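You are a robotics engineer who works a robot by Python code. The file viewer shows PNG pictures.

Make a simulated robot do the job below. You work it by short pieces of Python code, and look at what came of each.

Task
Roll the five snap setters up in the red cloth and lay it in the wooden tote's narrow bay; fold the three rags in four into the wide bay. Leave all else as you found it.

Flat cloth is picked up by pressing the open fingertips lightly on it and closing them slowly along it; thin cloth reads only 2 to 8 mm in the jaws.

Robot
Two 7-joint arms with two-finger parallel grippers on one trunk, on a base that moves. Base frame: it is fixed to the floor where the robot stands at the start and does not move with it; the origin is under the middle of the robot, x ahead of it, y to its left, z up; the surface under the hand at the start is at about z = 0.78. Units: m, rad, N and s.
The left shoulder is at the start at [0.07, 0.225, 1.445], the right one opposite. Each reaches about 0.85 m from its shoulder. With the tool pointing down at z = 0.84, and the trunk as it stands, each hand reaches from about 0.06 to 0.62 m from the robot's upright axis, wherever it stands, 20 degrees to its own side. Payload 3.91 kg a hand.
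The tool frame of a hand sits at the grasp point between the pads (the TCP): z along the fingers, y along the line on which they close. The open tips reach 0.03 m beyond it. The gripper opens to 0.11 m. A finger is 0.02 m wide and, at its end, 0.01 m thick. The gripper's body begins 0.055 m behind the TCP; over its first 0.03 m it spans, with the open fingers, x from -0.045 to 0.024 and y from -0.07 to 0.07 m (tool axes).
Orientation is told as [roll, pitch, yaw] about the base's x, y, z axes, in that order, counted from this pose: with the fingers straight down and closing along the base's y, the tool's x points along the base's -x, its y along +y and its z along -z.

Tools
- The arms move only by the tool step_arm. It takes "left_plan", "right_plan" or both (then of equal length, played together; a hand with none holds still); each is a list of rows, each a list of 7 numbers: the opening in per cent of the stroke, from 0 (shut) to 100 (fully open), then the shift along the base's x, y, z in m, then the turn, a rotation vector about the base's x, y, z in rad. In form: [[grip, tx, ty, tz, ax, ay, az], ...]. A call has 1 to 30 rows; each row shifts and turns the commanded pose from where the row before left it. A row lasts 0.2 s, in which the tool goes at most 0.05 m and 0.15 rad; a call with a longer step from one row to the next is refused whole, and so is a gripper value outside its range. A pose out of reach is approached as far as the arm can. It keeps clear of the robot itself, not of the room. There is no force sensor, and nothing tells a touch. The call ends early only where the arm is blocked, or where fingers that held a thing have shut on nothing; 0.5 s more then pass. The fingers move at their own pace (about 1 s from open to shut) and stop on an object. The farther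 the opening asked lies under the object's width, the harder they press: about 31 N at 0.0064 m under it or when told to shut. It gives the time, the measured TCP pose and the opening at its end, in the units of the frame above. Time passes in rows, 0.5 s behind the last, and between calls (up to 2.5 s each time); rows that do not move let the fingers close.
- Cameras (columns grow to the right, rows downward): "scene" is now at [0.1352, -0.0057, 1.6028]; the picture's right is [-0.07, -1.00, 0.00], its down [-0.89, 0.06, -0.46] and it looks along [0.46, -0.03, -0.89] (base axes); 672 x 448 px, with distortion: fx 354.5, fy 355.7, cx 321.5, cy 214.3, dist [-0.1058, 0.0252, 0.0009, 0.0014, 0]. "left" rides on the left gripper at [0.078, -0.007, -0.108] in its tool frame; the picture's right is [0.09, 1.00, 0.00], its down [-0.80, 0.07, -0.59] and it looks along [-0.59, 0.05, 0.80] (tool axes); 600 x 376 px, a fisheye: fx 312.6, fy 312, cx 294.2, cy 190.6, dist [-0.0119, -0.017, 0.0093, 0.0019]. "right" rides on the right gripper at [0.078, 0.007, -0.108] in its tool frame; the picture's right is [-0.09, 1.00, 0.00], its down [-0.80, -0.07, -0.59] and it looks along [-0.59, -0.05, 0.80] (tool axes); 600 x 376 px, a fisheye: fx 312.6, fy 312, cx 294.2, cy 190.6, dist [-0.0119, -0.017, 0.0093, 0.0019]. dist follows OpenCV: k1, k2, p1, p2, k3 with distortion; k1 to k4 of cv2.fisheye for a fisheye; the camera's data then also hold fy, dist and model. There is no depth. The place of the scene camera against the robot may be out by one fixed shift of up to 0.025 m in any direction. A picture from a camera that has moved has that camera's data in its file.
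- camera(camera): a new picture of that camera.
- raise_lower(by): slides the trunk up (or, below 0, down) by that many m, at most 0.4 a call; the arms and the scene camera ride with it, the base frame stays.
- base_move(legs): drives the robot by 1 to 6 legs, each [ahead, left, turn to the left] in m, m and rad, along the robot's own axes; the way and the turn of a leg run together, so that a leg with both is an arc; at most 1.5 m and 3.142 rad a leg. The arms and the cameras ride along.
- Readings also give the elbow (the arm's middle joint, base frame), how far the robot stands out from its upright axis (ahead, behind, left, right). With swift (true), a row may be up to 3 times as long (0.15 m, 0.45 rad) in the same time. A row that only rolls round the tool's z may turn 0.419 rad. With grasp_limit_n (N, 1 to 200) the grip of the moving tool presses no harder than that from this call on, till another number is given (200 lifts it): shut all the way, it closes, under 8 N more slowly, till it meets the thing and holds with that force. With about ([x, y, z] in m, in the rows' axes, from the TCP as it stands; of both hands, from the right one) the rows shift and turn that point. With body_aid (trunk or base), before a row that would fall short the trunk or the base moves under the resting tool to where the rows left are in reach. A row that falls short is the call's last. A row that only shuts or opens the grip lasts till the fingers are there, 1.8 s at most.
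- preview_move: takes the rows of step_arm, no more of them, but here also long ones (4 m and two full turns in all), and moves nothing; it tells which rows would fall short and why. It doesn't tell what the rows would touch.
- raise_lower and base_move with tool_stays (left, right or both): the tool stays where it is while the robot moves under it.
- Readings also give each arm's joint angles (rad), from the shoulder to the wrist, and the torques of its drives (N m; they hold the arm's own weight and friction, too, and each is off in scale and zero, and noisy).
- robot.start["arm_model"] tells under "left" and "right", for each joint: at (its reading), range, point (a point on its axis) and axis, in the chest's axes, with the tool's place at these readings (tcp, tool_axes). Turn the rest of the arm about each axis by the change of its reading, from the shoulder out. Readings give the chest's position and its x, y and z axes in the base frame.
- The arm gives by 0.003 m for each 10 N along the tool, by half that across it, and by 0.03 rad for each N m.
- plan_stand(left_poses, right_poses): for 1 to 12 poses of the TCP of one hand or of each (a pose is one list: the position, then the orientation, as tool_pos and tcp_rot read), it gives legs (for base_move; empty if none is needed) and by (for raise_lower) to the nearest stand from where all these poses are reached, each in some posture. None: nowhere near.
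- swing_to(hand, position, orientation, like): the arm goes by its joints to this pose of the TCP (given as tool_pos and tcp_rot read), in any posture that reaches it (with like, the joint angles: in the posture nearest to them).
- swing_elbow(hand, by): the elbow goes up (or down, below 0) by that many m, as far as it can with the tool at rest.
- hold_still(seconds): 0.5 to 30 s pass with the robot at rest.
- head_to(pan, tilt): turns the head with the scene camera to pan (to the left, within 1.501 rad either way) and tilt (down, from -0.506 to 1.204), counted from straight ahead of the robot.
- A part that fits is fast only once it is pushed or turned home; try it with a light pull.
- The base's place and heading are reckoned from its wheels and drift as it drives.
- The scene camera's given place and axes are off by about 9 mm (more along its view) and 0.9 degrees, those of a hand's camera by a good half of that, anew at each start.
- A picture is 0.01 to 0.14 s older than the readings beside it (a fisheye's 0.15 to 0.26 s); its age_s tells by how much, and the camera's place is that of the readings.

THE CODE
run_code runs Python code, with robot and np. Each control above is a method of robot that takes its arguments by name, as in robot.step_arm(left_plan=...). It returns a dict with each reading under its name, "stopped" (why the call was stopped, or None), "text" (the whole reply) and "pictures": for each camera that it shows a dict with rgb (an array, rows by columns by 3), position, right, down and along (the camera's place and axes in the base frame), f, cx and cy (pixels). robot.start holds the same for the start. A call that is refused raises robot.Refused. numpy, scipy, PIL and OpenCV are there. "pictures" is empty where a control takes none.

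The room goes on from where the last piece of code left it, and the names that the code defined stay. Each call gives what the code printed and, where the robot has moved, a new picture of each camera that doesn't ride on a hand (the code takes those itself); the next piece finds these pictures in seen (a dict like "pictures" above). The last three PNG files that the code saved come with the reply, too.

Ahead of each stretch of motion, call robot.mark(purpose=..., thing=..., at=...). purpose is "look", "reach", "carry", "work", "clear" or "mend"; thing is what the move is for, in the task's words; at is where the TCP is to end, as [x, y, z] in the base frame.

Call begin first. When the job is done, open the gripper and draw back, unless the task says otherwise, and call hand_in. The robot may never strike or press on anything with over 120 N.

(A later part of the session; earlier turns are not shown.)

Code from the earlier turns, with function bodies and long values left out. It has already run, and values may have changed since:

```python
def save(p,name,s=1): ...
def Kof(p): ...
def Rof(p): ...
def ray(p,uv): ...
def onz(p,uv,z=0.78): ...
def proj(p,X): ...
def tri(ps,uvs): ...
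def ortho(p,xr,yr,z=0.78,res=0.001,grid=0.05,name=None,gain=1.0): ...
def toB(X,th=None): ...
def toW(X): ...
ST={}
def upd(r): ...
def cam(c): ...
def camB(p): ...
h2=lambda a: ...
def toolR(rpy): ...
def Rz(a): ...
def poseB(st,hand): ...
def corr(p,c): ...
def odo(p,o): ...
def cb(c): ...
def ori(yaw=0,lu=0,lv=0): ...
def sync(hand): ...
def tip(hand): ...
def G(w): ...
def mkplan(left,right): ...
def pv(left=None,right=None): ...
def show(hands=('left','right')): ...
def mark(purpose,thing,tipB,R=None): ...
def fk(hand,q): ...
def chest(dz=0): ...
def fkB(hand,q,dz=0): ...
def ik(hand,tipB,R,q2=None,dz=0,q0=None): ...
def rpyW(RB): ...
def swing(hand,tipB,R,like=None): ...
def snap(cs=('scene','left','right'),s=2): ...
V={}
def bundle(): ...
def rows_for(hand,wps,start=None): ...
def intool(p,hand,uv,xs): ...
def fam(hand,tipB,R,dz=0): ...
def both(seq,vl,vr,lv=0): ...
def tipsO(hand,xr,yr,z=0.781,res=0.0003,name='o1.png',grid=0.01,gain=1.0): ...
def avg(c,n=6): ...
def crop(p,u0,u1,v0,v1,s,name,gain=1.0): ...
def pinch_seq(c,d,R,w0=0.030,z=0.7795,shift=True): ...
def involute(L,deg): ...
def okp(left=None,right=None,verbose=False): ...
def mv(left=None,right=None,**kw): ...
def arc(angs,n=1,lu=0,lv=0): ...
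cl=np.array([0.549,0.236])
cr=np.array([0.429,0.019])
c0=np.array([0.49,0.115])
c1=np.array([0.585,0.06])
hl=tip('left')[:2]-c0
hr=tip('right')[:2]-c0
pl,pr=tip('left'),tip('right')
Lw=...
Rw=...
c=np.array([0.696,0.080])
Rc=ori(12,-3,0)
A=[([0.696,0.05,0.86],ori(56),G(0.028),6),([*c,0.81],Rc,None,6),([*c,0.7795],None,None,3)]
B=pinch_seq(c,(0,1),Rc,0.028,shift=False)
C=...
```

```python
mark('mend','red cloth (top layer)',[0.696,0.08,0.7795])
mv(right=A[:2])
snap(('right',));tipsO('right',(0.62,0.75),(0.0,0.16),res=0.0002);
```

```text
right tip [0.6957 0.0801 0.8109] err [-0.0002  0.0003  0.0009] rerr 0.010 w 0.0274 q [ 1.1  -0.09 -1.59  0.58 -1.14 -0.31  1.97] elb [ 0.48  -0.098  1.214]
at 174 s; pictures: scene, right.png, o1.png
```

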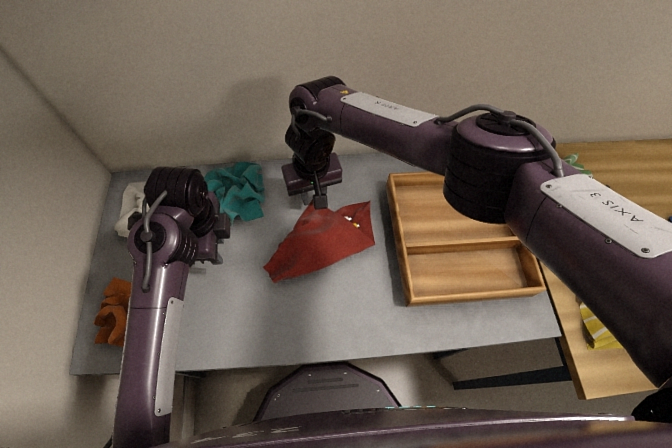

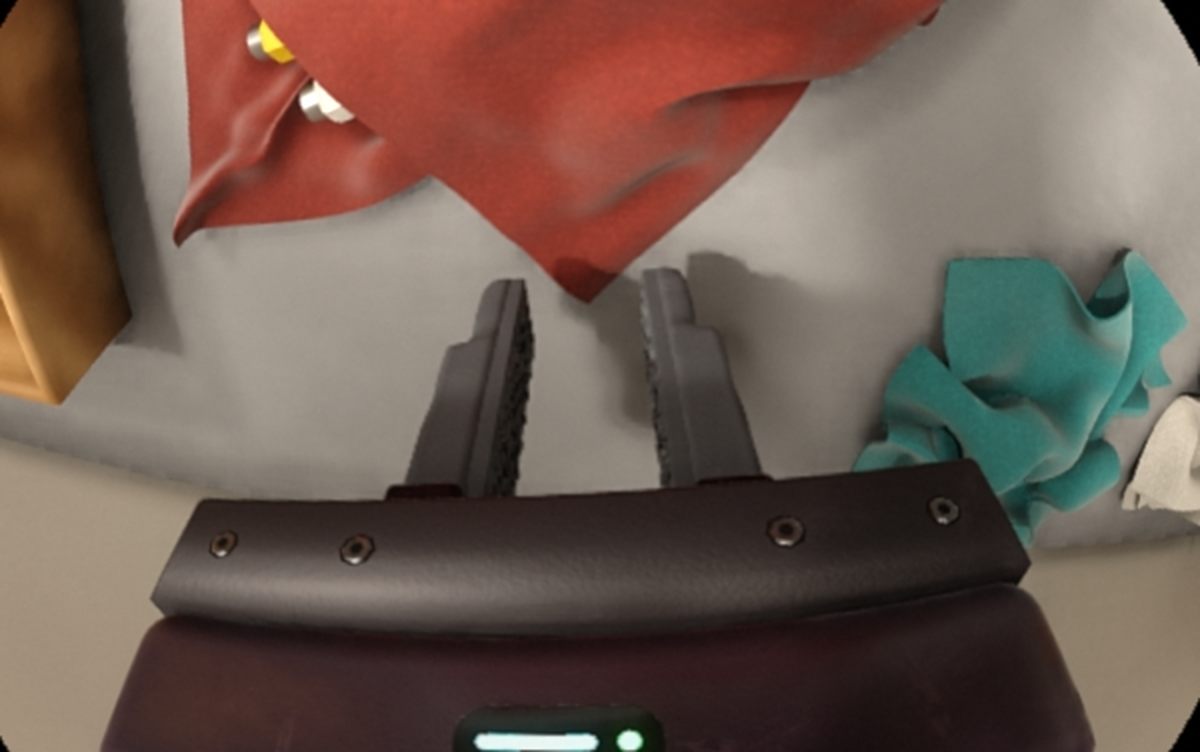

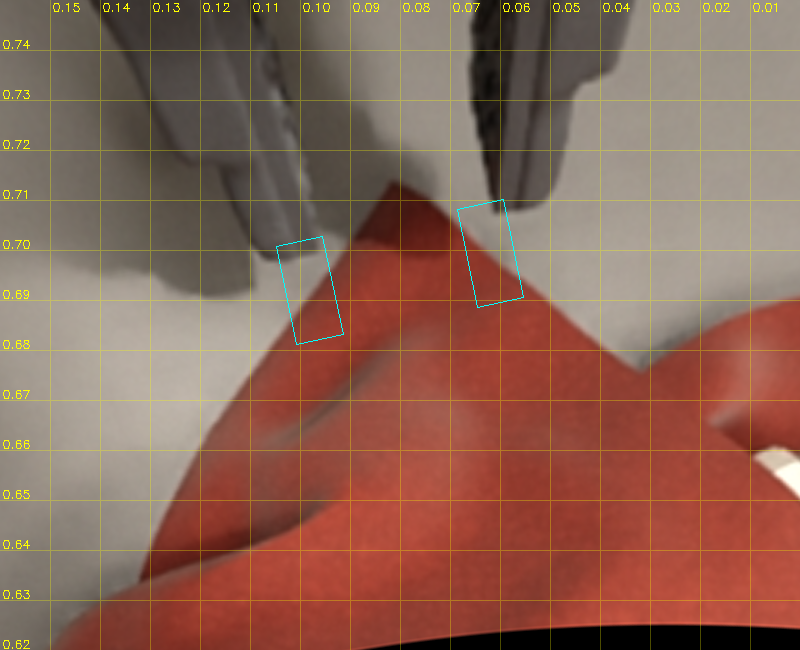

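```python
mv(right=A[2:]+B)
if ST['right_grip_width']>0.0008: mv(right=C)
snap(('right','left'))
V['scene']=avg('scene',4)
b=ortho(V['scene'],(0.36,0.76),(-0.12,0.28),z=0.782,res=0.0004,grid=0.02,name='o2.png',gain=1.8)
```

```text
right tip [0.6969 0.0835 0.7816] err [0.0008 0.0014 0.0021] rerr 0.008 w 0.0 q [ 1.05 -0.21 -1.61  0.33 -1.05 -0.25  1.85] elb [ 0.466 -0.062  1.205]
at 178 s; pictures: scene, right.png, left.png, o2.png
```

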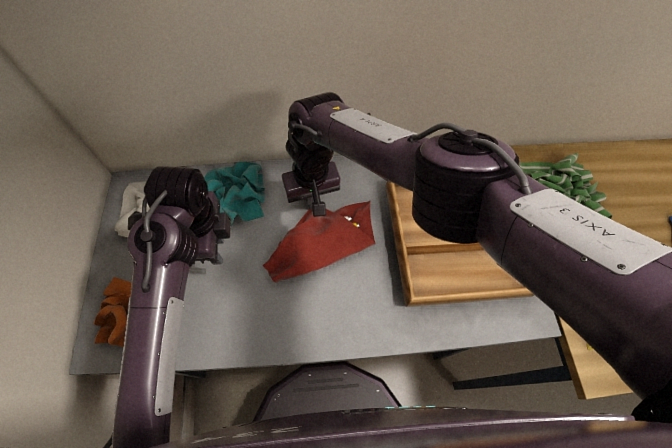

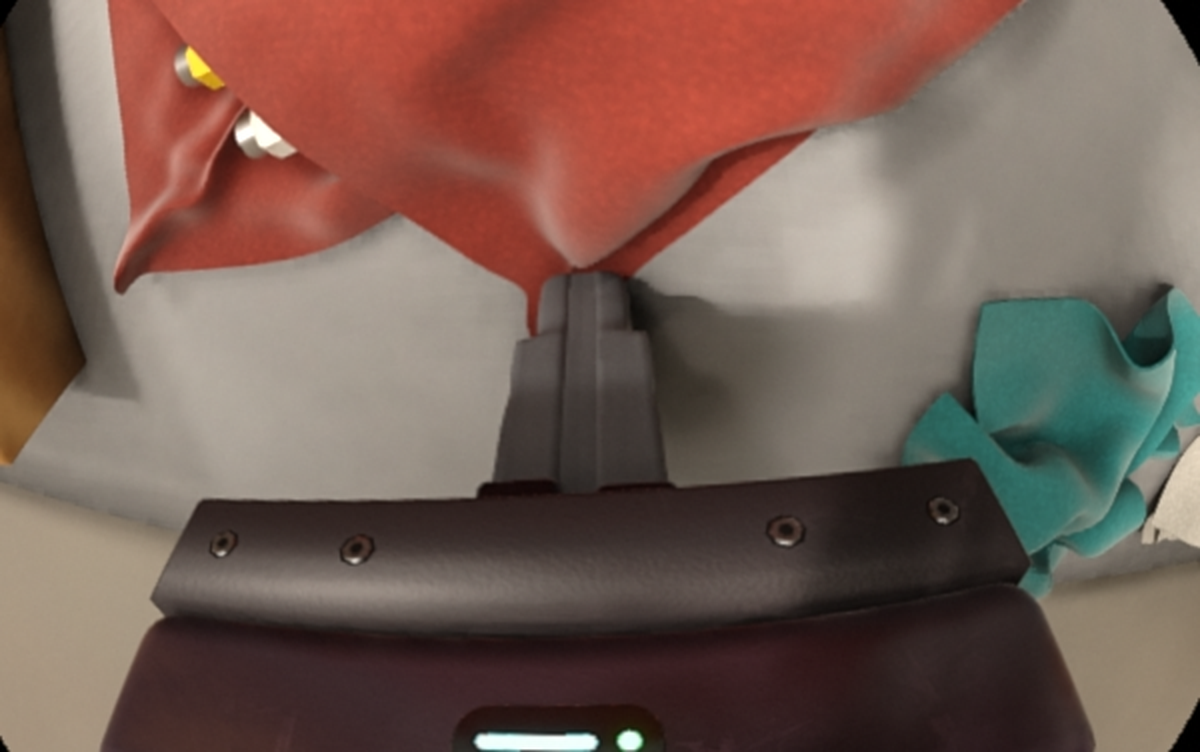

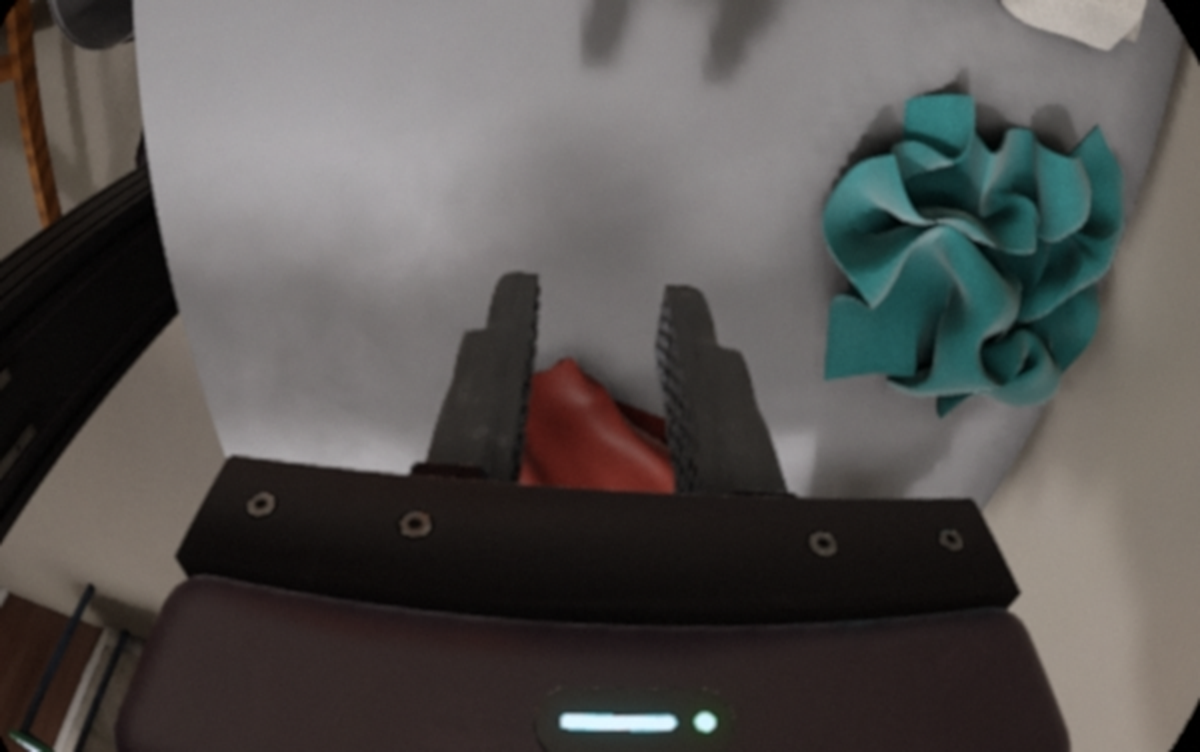

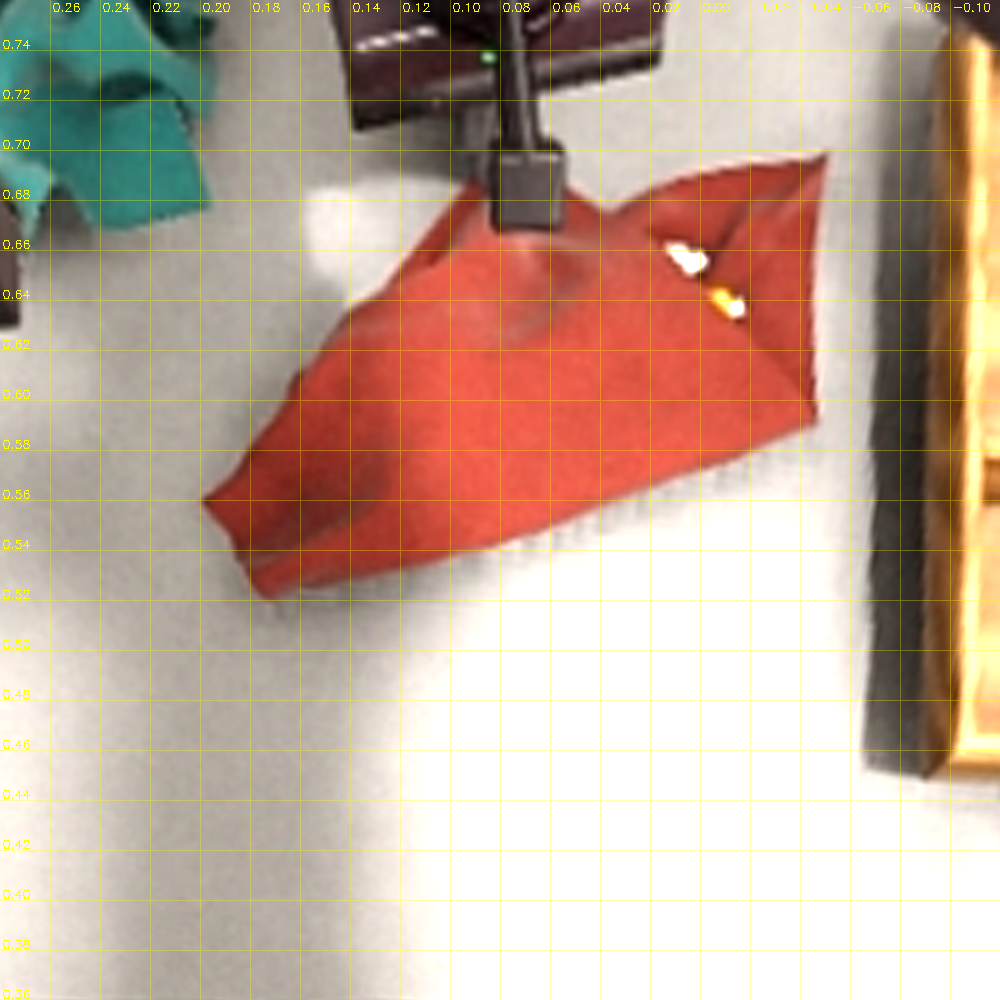

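```python
c=np.array([0.683,0.081]);Rc=ori(8,0,0)
mv(right=[([0.696,0.082,0.795],None,0,2),([0.688,0.081,0.80],Rc,G(0.031),2),([*c,0.795],None,None,1),([*c,0.7795],None,None,3)]+pinch_seq(c,(0,1),Rc,0.031,shift=False))
snap(('right',))
```

```text
right tip [0.6846 0.0844 0.7812] err [0.0014 0.0013 0.0017] rerr 0.010 w 0.0019 q [ 1.05 -0.3  -1.67  0.17 -1.09 -0.15  1.89] elb [ 0.457 -0.036  1.21 ]
at 184 s; pictures: scene, right.png
```

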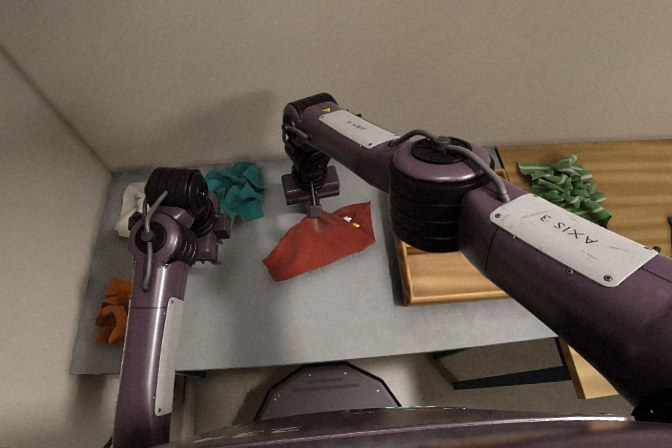

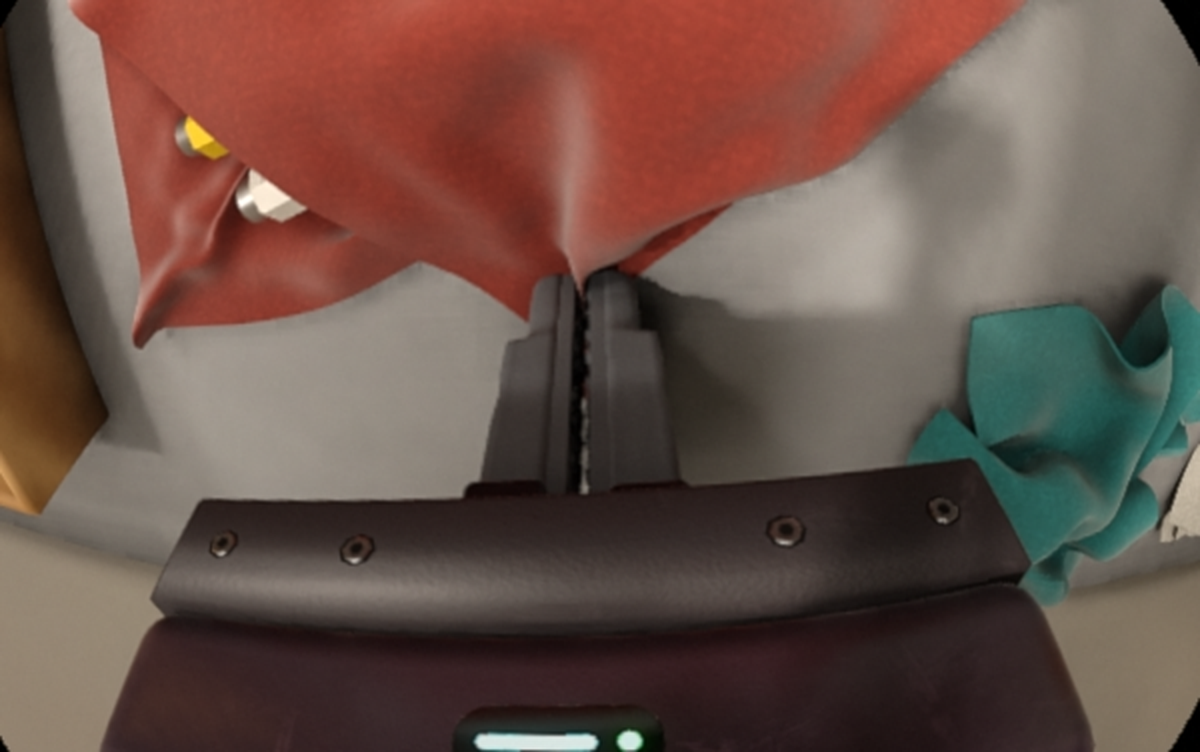

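```python
C=[([0.672,0.072,0.825],ori(8,-5),0,2),([0.62,0.035,0.895],ori(8,-15),0,3),([0.545,-0.005,0.905],ori(8,-28),0,3),([0.475,-0.025,0.86],ori(8,-38),0,3),([0.44,-0.03,0.795],ori(8,-42),0,3)]
mv(right=C)
snap(('right','left'))
V['scene']=avg('scene',4)
b=ortho(V['scene'],(0.36,0.76),(-0.12,0.28),z=0.782,res=0.0004,grid=0.02,name='o2.png',gain=1.8)
```

```text
right tip [ 0.4401 -0.0291  0.7954] err [0.0002 0.0011 0.0004] rerr 0.008 w 0.0019 q [ 1.13  0.2  -2.56  1.9  -0.6  -1.44  3.  ] elb [ 0.476 -0.191  1.207]
at 188 s; pictures: scene, right.png, left.png, o2.png
```

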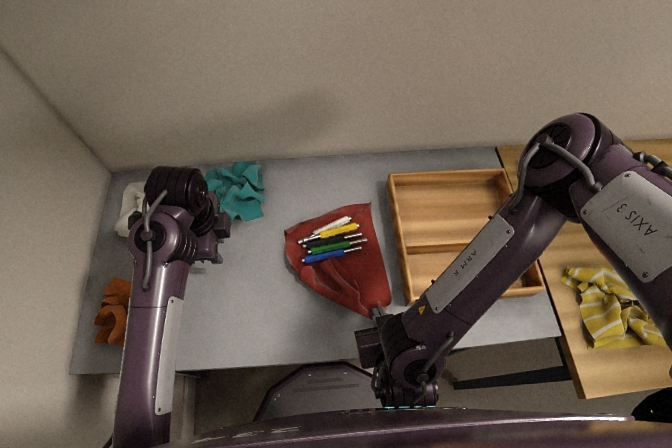

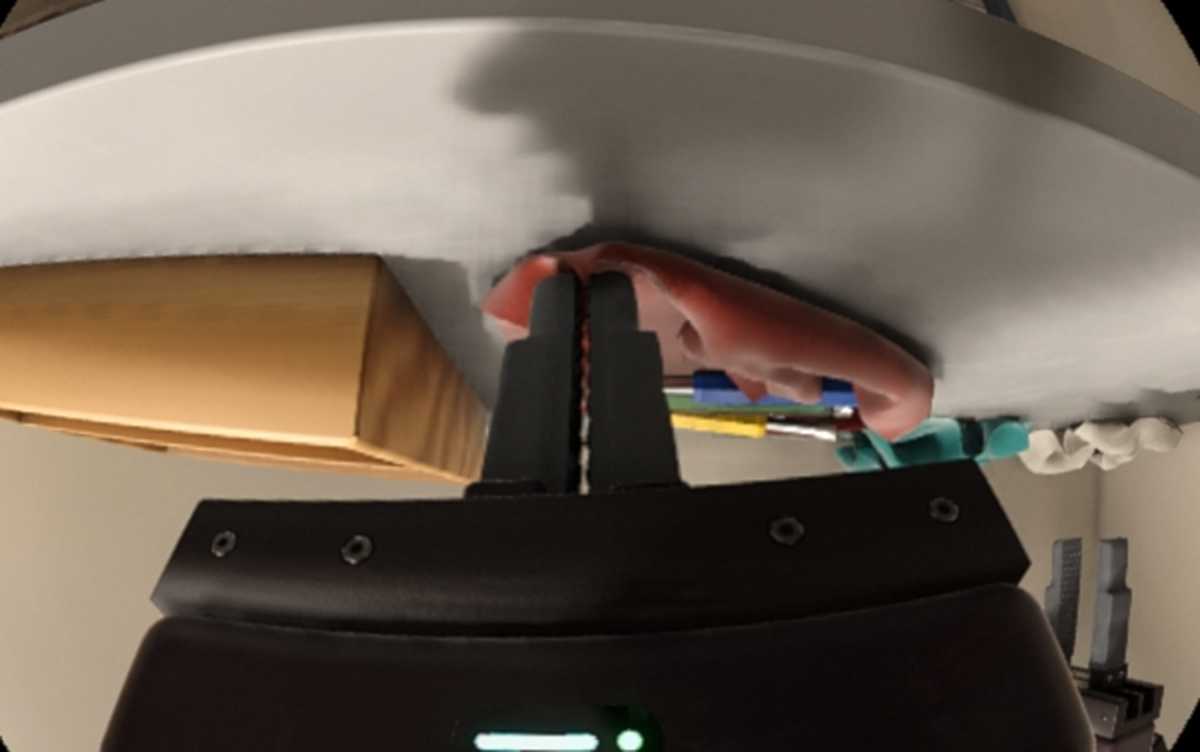

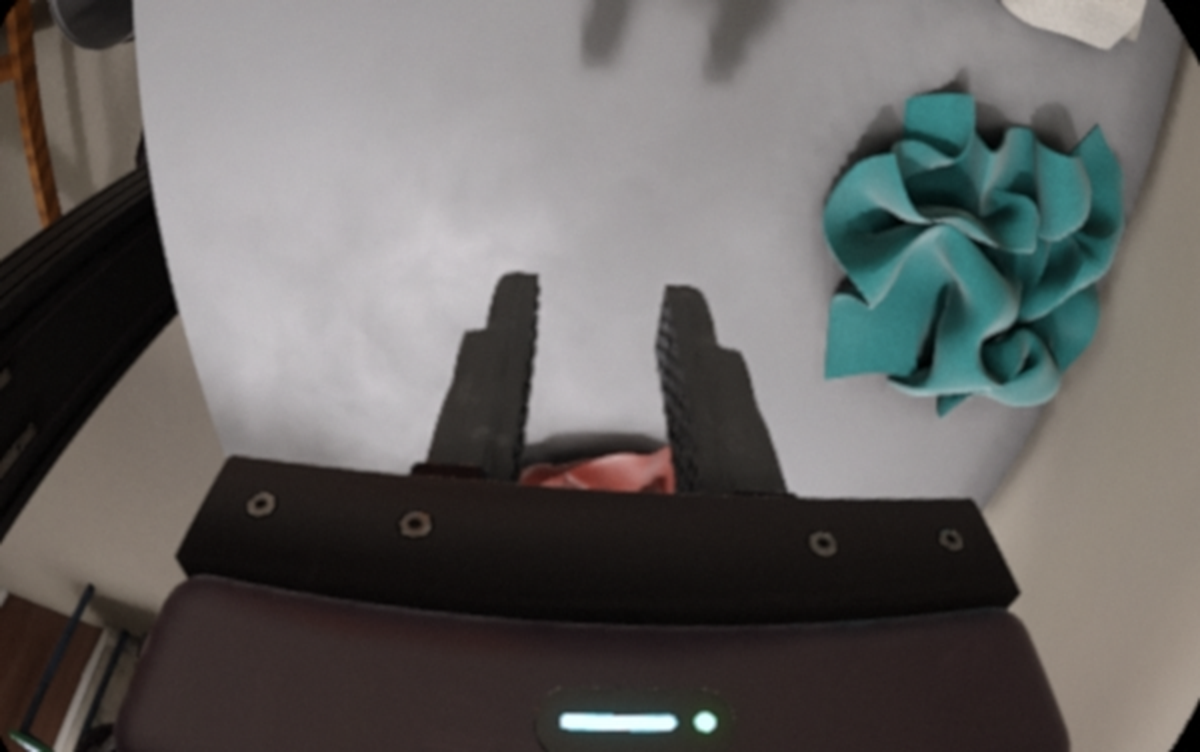

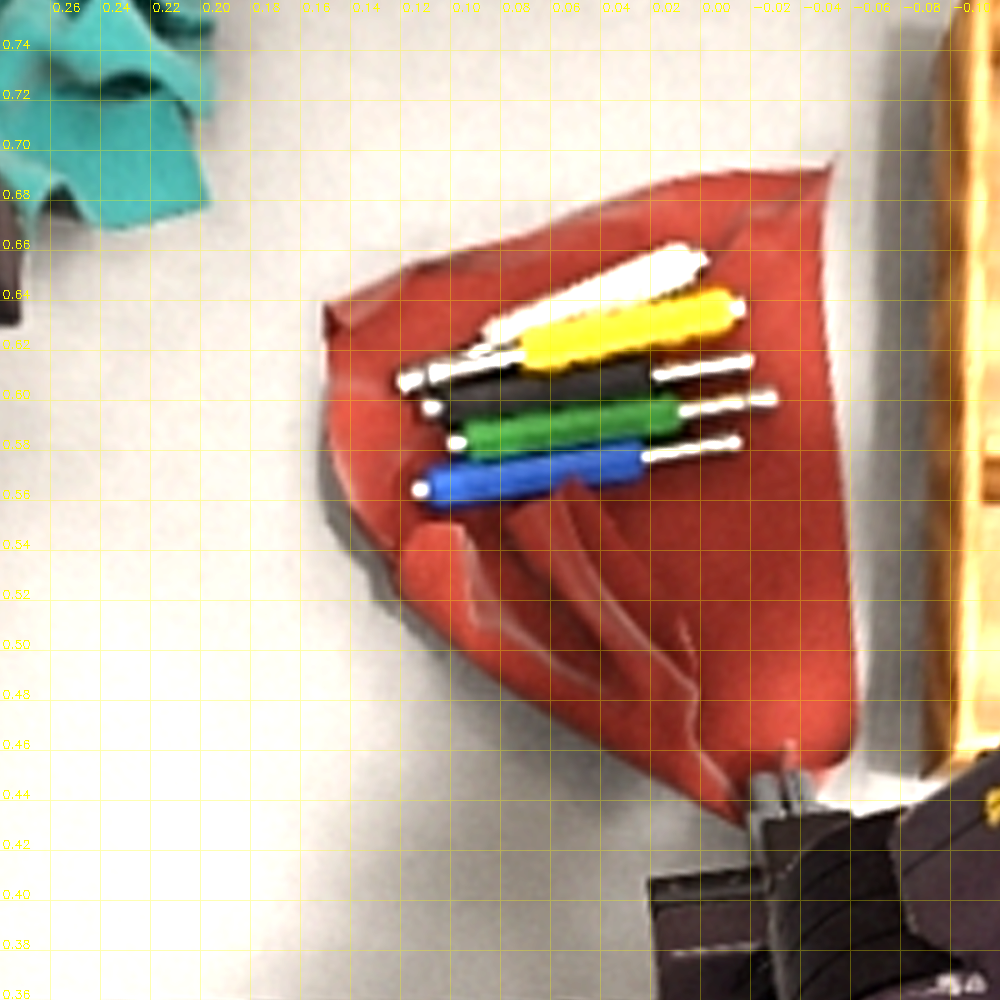

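```python
mark('mend','red cloth (near-left corner)',[0.55,0.06,0.785])
mv(left=[([0.55,0.10,0.845],ori(-90,0,0),G(0.03),5)])
snap(('left',));V['left']=avg('left',3)
ortho(V['left'],(0.44,0.70),(-0.06,0.18),z=0.787,res=0.00025,grid=0.02,name='o1.png',gain=1.3);
```

```text
left tip [0.5511 0.1002 0.8452] err [0.0011 0.0001 0.0002] rerr 0.006 w 0.0305 q [ 0.04 -0.02 -0.55  1.63 -0.03 -1.67 -0.99] elb [0.242 0.29  1.05 ]
at 189 s; pictures: scene, left.png, o1.png
```

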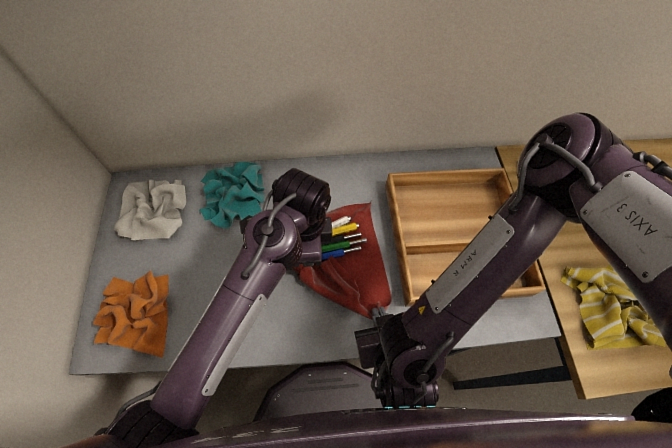

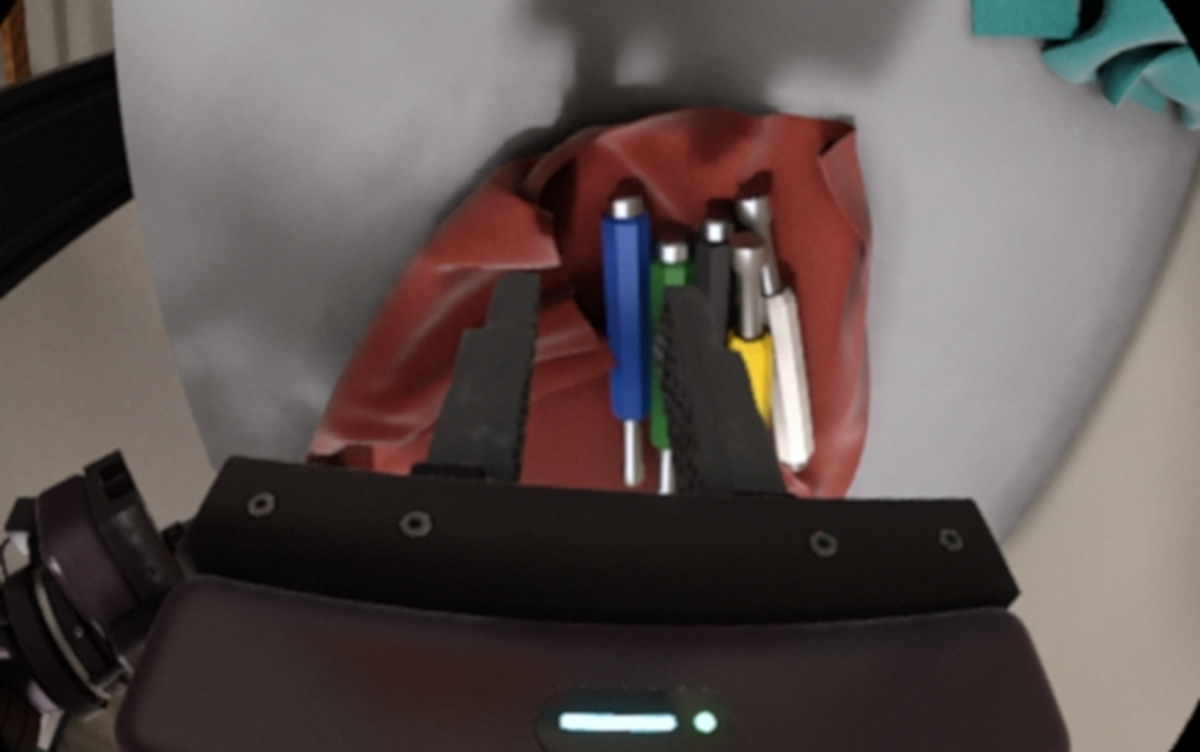

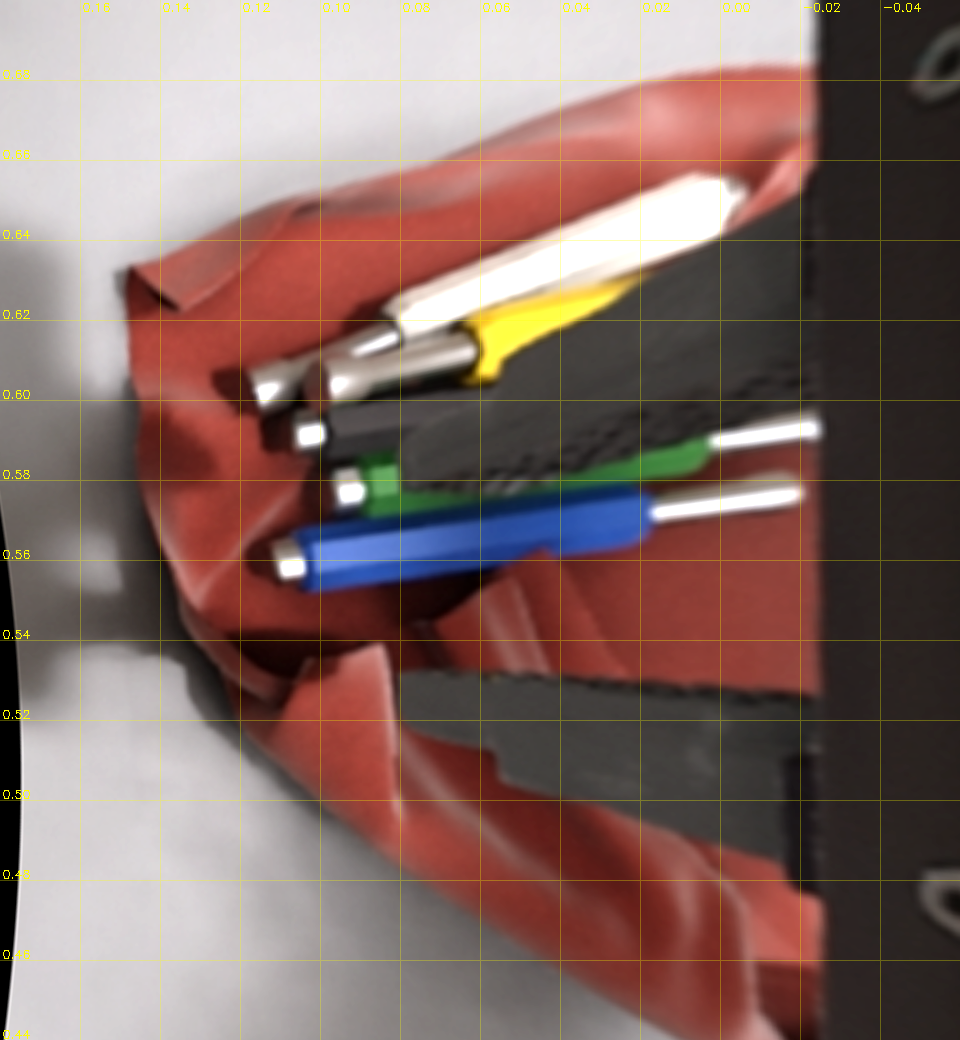

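```python
c=np.array([0.534,0.045]);Rc=ori(-149)
mv(left=[([0.538,0.055,0.825],ori(-135),G(0.036),6),([*c,0.80],Rc,None,2),([*c,0.7835],None,None,2),([*(c+[0.0005,0]),0.783],None,0,6)])
snap(('left',))
```

```text
left tip [0.5351 0.045  0.7828] err [ 0.0007  0.     -0.0002] rerr 0.006 w 0.0023 q [ 0.12 -0.06 -0.64  1.36 -0.35 -1.48 -1.61] elb [0.266 0.277 1.054]
at 194 s; pictures: scene, left.png
```

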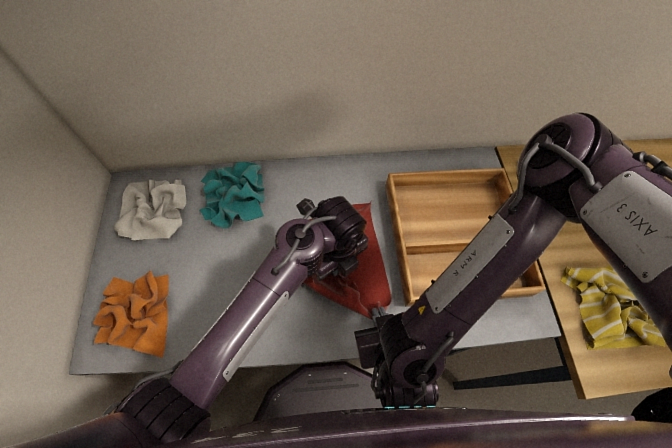

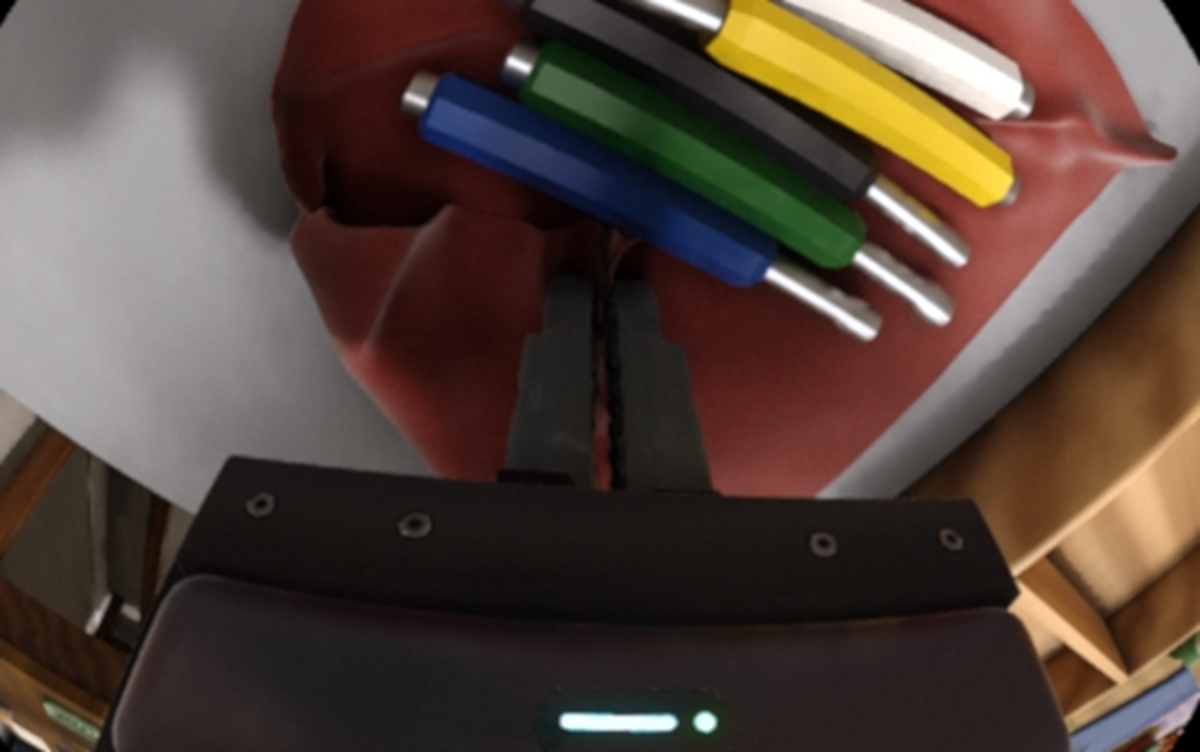

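```python
mv(left=[([0.525,0.052,0.815],None,0,2),([0.47,0.10,0.835],ori(-130,-5,3),0,4),([0.415,0.142,0.795],ori(-110,-12,8),0,5)])
snap(('left',))
V['scene']=avg('scene',4)
b=ortho(V['scene'],(0.36,0.76),(-0.12,0.28),z=0.782,res=0.0004,grid=0.02,name='o2.png',gain=1.8)
```

```text
left tip [0.416  0.1341 0.7966] err [ 0.0009 -0.0071  0.0014] rerr 0.029 w 0.0023 q [-0.4   0.43 -0.69  1.99 -0.01 -1.13 -1.1 ] elb [0.119 0.42  1.088]
at 197 s; pictures: scene, left.png, o2.png
```

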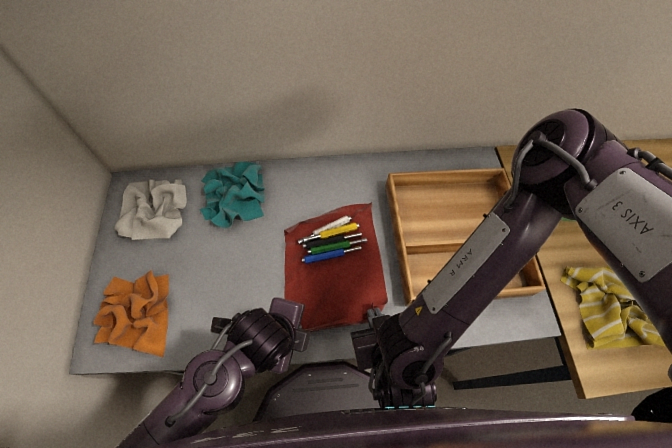

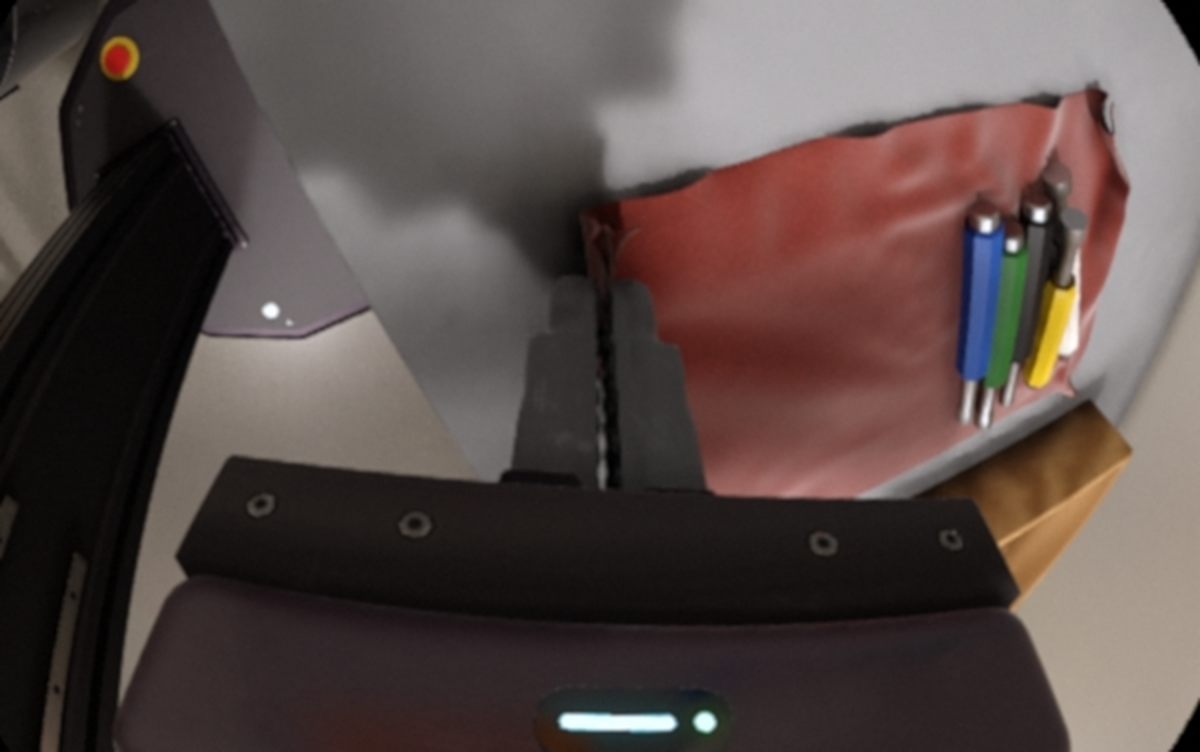

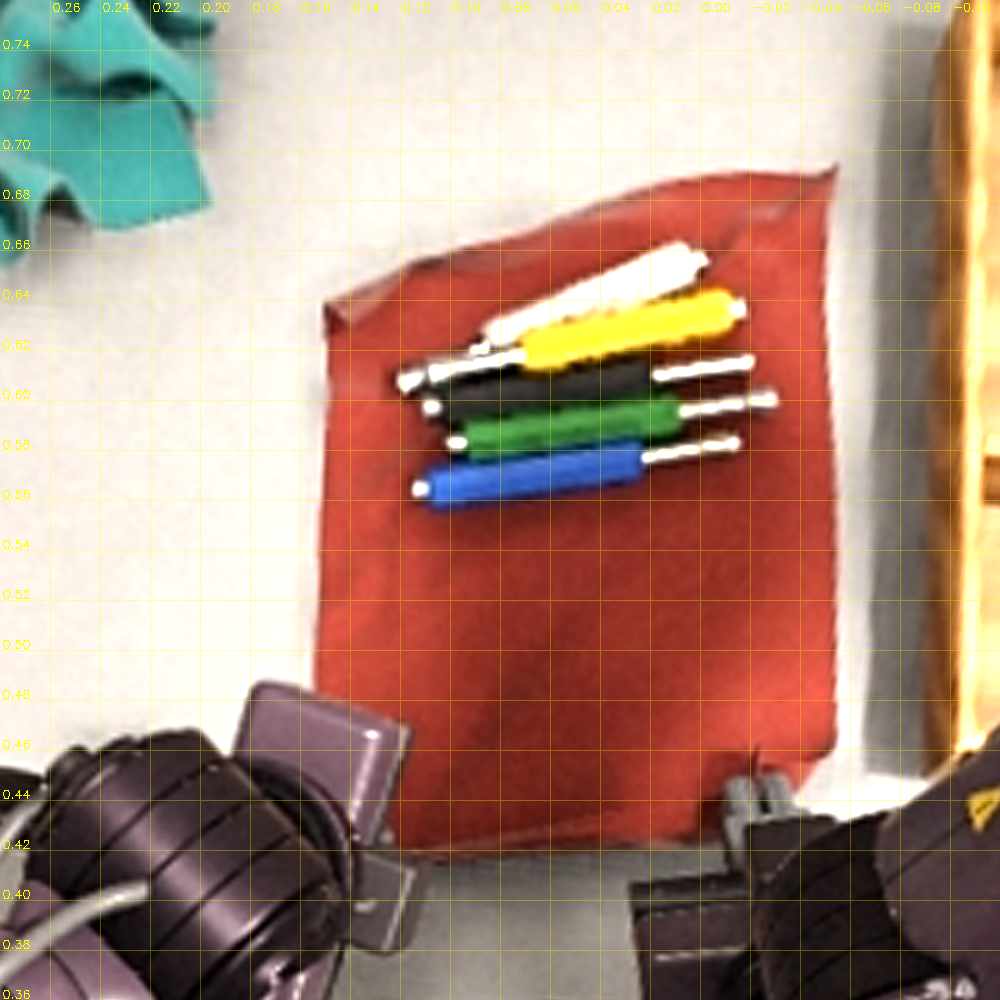

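```python
pr=tip('right')
Lw=[([0.412,0.128,0.793],None,0,2),([0.395,0.127,0.788],None,0,3),(None,None,G(0.02),1),([0.394,0.128,0.789],None,None,2),([0.385,0.135,0.825],None,None,2),([0.50,0.10,0.86],ori(-92,-5,0),G(0.03),4),([0.612,0.05,0.85],ori(-77),G(0.03),4)]
Rw=[([0.44,-0.03,0.795],None,0,2),([0.422,-0.031,0.791],None,0,3),(None,None,G(0.02),1),([0.421,-0.031,0.792],None,None,2),([0.405,-0.035,0.825],ori(12,-36),None,2),([0.44,-0.10,0.88],ori(35,-18),None,4),([0.52,-0.17,0.90],ori(62,-3),G(0.05),4)]
mark('mend','yellow snap setter',[0.612,0.05,0.85])
mv(Lw,Rw)
snap(('left',));V['left']=avg('left',3)
V['scene']=avg('scene',4)
b=ortho(V['scene'],(0.36,0.76),(-0.12,0.28),z=0.782,res=0.0004,grid=0.02,name='o2.png',gain=1.8)
```

```text
PREVIEW 18 left hand would fall short: row 18 (row 18: the arm would meet the robot's body; short by 0.016 m and 0.052 rad; another posture of the arm reaches the last pose; with body_aid the robot looks for a place from which the rows are i
Traceback (most recent call last):
  File "code77", line 6, in <module>
    mv(Lw,Rw)
    ~~^^^^^^^
  File "code47", line 9, in mv
    if not okp(left,right): raise RuntimeError('preview failed; nothing moved')
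                            ^^^^^^^^^^^^^^^^^^^^^^^^^^^^^^^^^^^^^^^^^^^^^^^^^^^
RuntimeError: preview failed; nothing moved
at 197 s; pictures: scene
```

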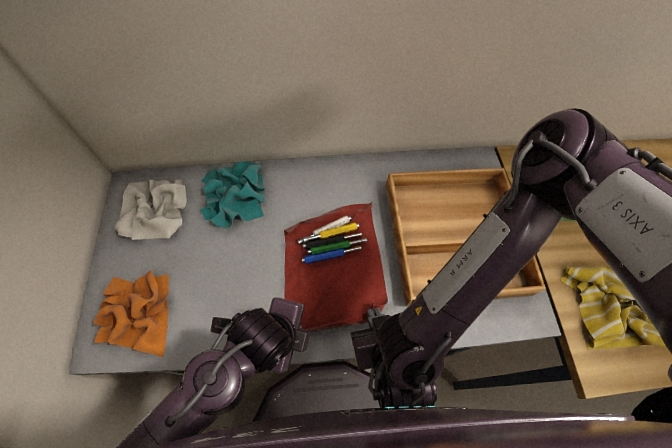

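```python
Lw=Lw[:5]+[([0.47,0.22,0.86],ori(-92,-8,5),G(0.03),4),([0.56,0.27,0.87],ori(-90,-8,5),G(0.03),4)]
Rw=Rw[:5]+[([0.47,-0.02,0.88],ori(45,-16),None,5),([0.58,0.03,0.87],ori(85,-3),G(0.03),6),([0.615,0.04,0.85],ori(103,0),G(0.03),3)]
mv(Lw,Rw)
snap(('right',));V['right']=avg('right',3)
V['scene']=avg('scene',4)
b=ortho(V['scene'],(0.36,0.76),(-0.12,0.28),z=0.782,res=0.0004,grid=0.02,name='o2.png',gain=1.8)
ortho(V['right'],(0.52,0.72),(-0.06,0.18),z=0.789,res=0.00025,grid=0.01,name='o1.png');
```

```text
left tip [0.5604 0.2707 0.87  ] err [0.0004 0.001  0.    ] rerr 0.007 w 0.0304 q [-0.22 -0.13  0.06  1.95 -0.18 -1.58 -1.48] elb [0.169 0.27  1.054]
right tip [0.6158 0.0408 0.8505] err [0.0008 0.0007 0.0005] rerr 0.008 w 0.031 q [ 1.41  0.19 -2.05  1.34 -1.04 -0.04  0.96] elb [ 0.507 -0.183  1.292]
at 203 s; pictures: scene, right.png, o2.png, o1.png
```

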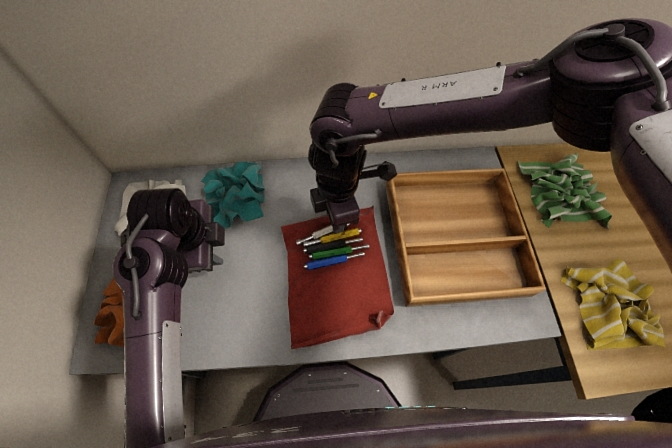

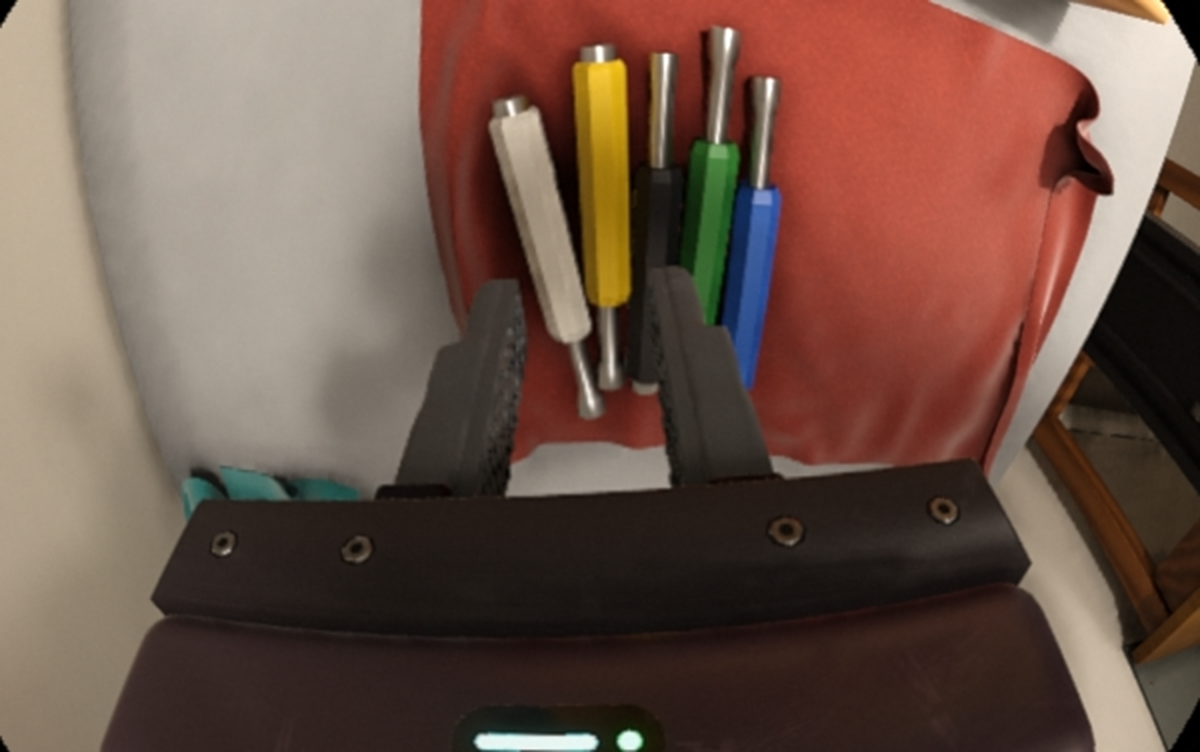

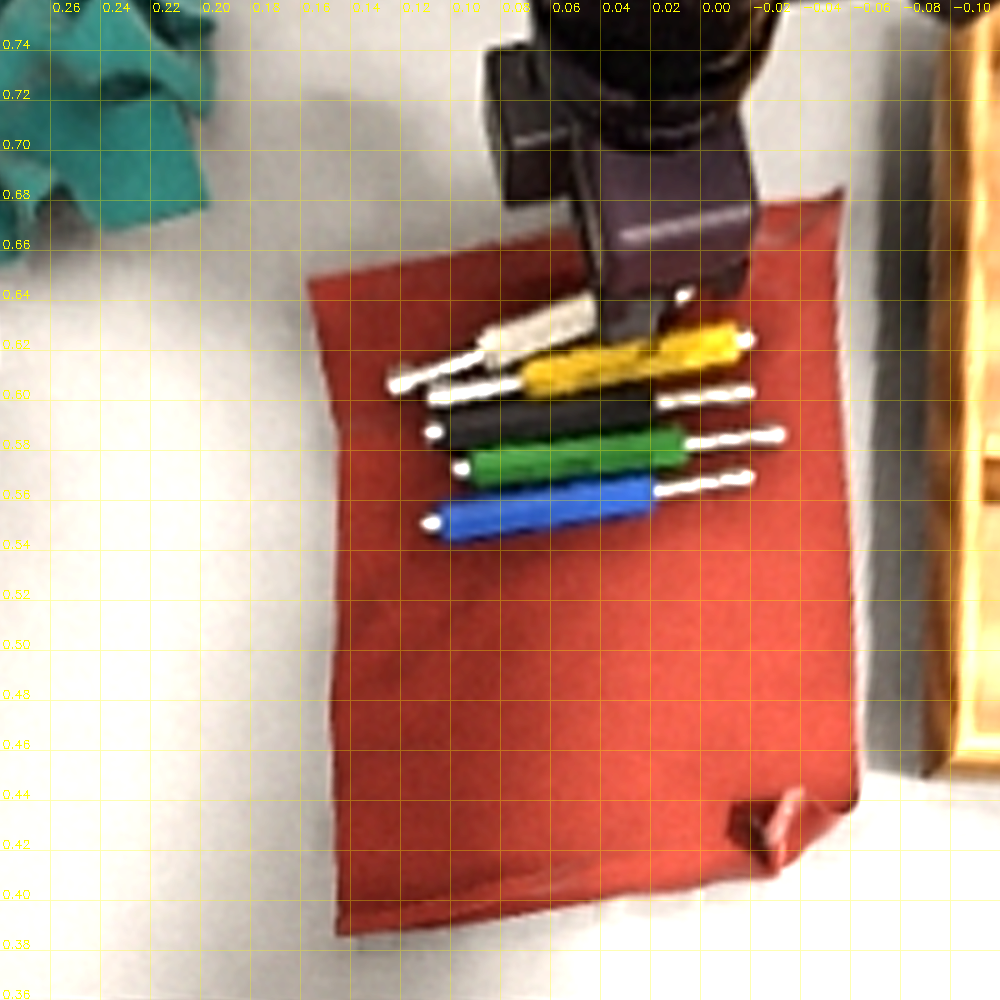

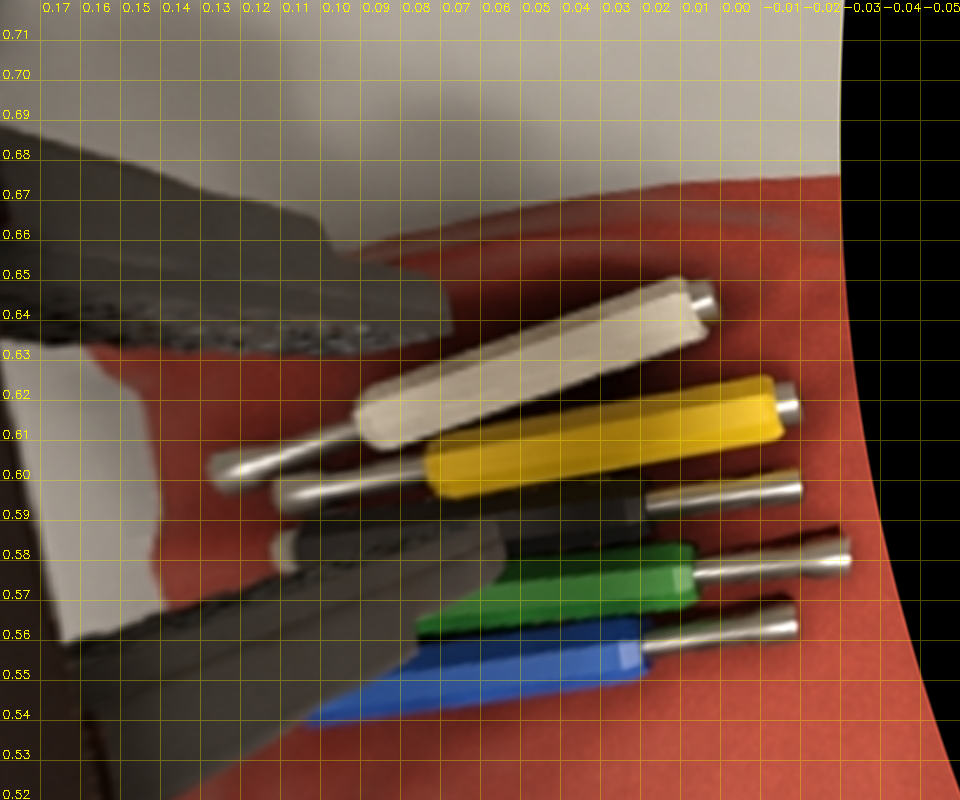

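```python
Rc=ori(99.5);e=np.array([np.cos(np.radians(9.5)),np.sin(np.radians(9.5))])
def ctr(near_inner,w,v=0.037): return np.array([near_inner,v])+e*w/2
Rp=[([*ctr(0.6048,0.047),0.81],Rc,G(0.047),3),([*ctr(0.6048,0.047),0.7945],None,None,3),([*ctr(0.611,0.043),0.793],None,G(0.043),2),([*ctr(0.616,0.040),0.7915],None,G(0.040),2)]
mv(right=Rp,grasp_limit_n=20)
snap(('right',));tipsO('right',(0.55,0.69),(-0.04,0.14),z=0.79,res=0.0002);
```

```text
right tip [0.6351 0.042  0.7957] err [-0.0006  0.0017  0.0042] rerr 0.003 w 0.0406 q [ 1.29  0.08 -2.11  1.06 -0.95  0.01  0.9 ] elb [ 0.501 -0.15   1.257]
at 205 s; pictures: scene, right.png, o1.png
```

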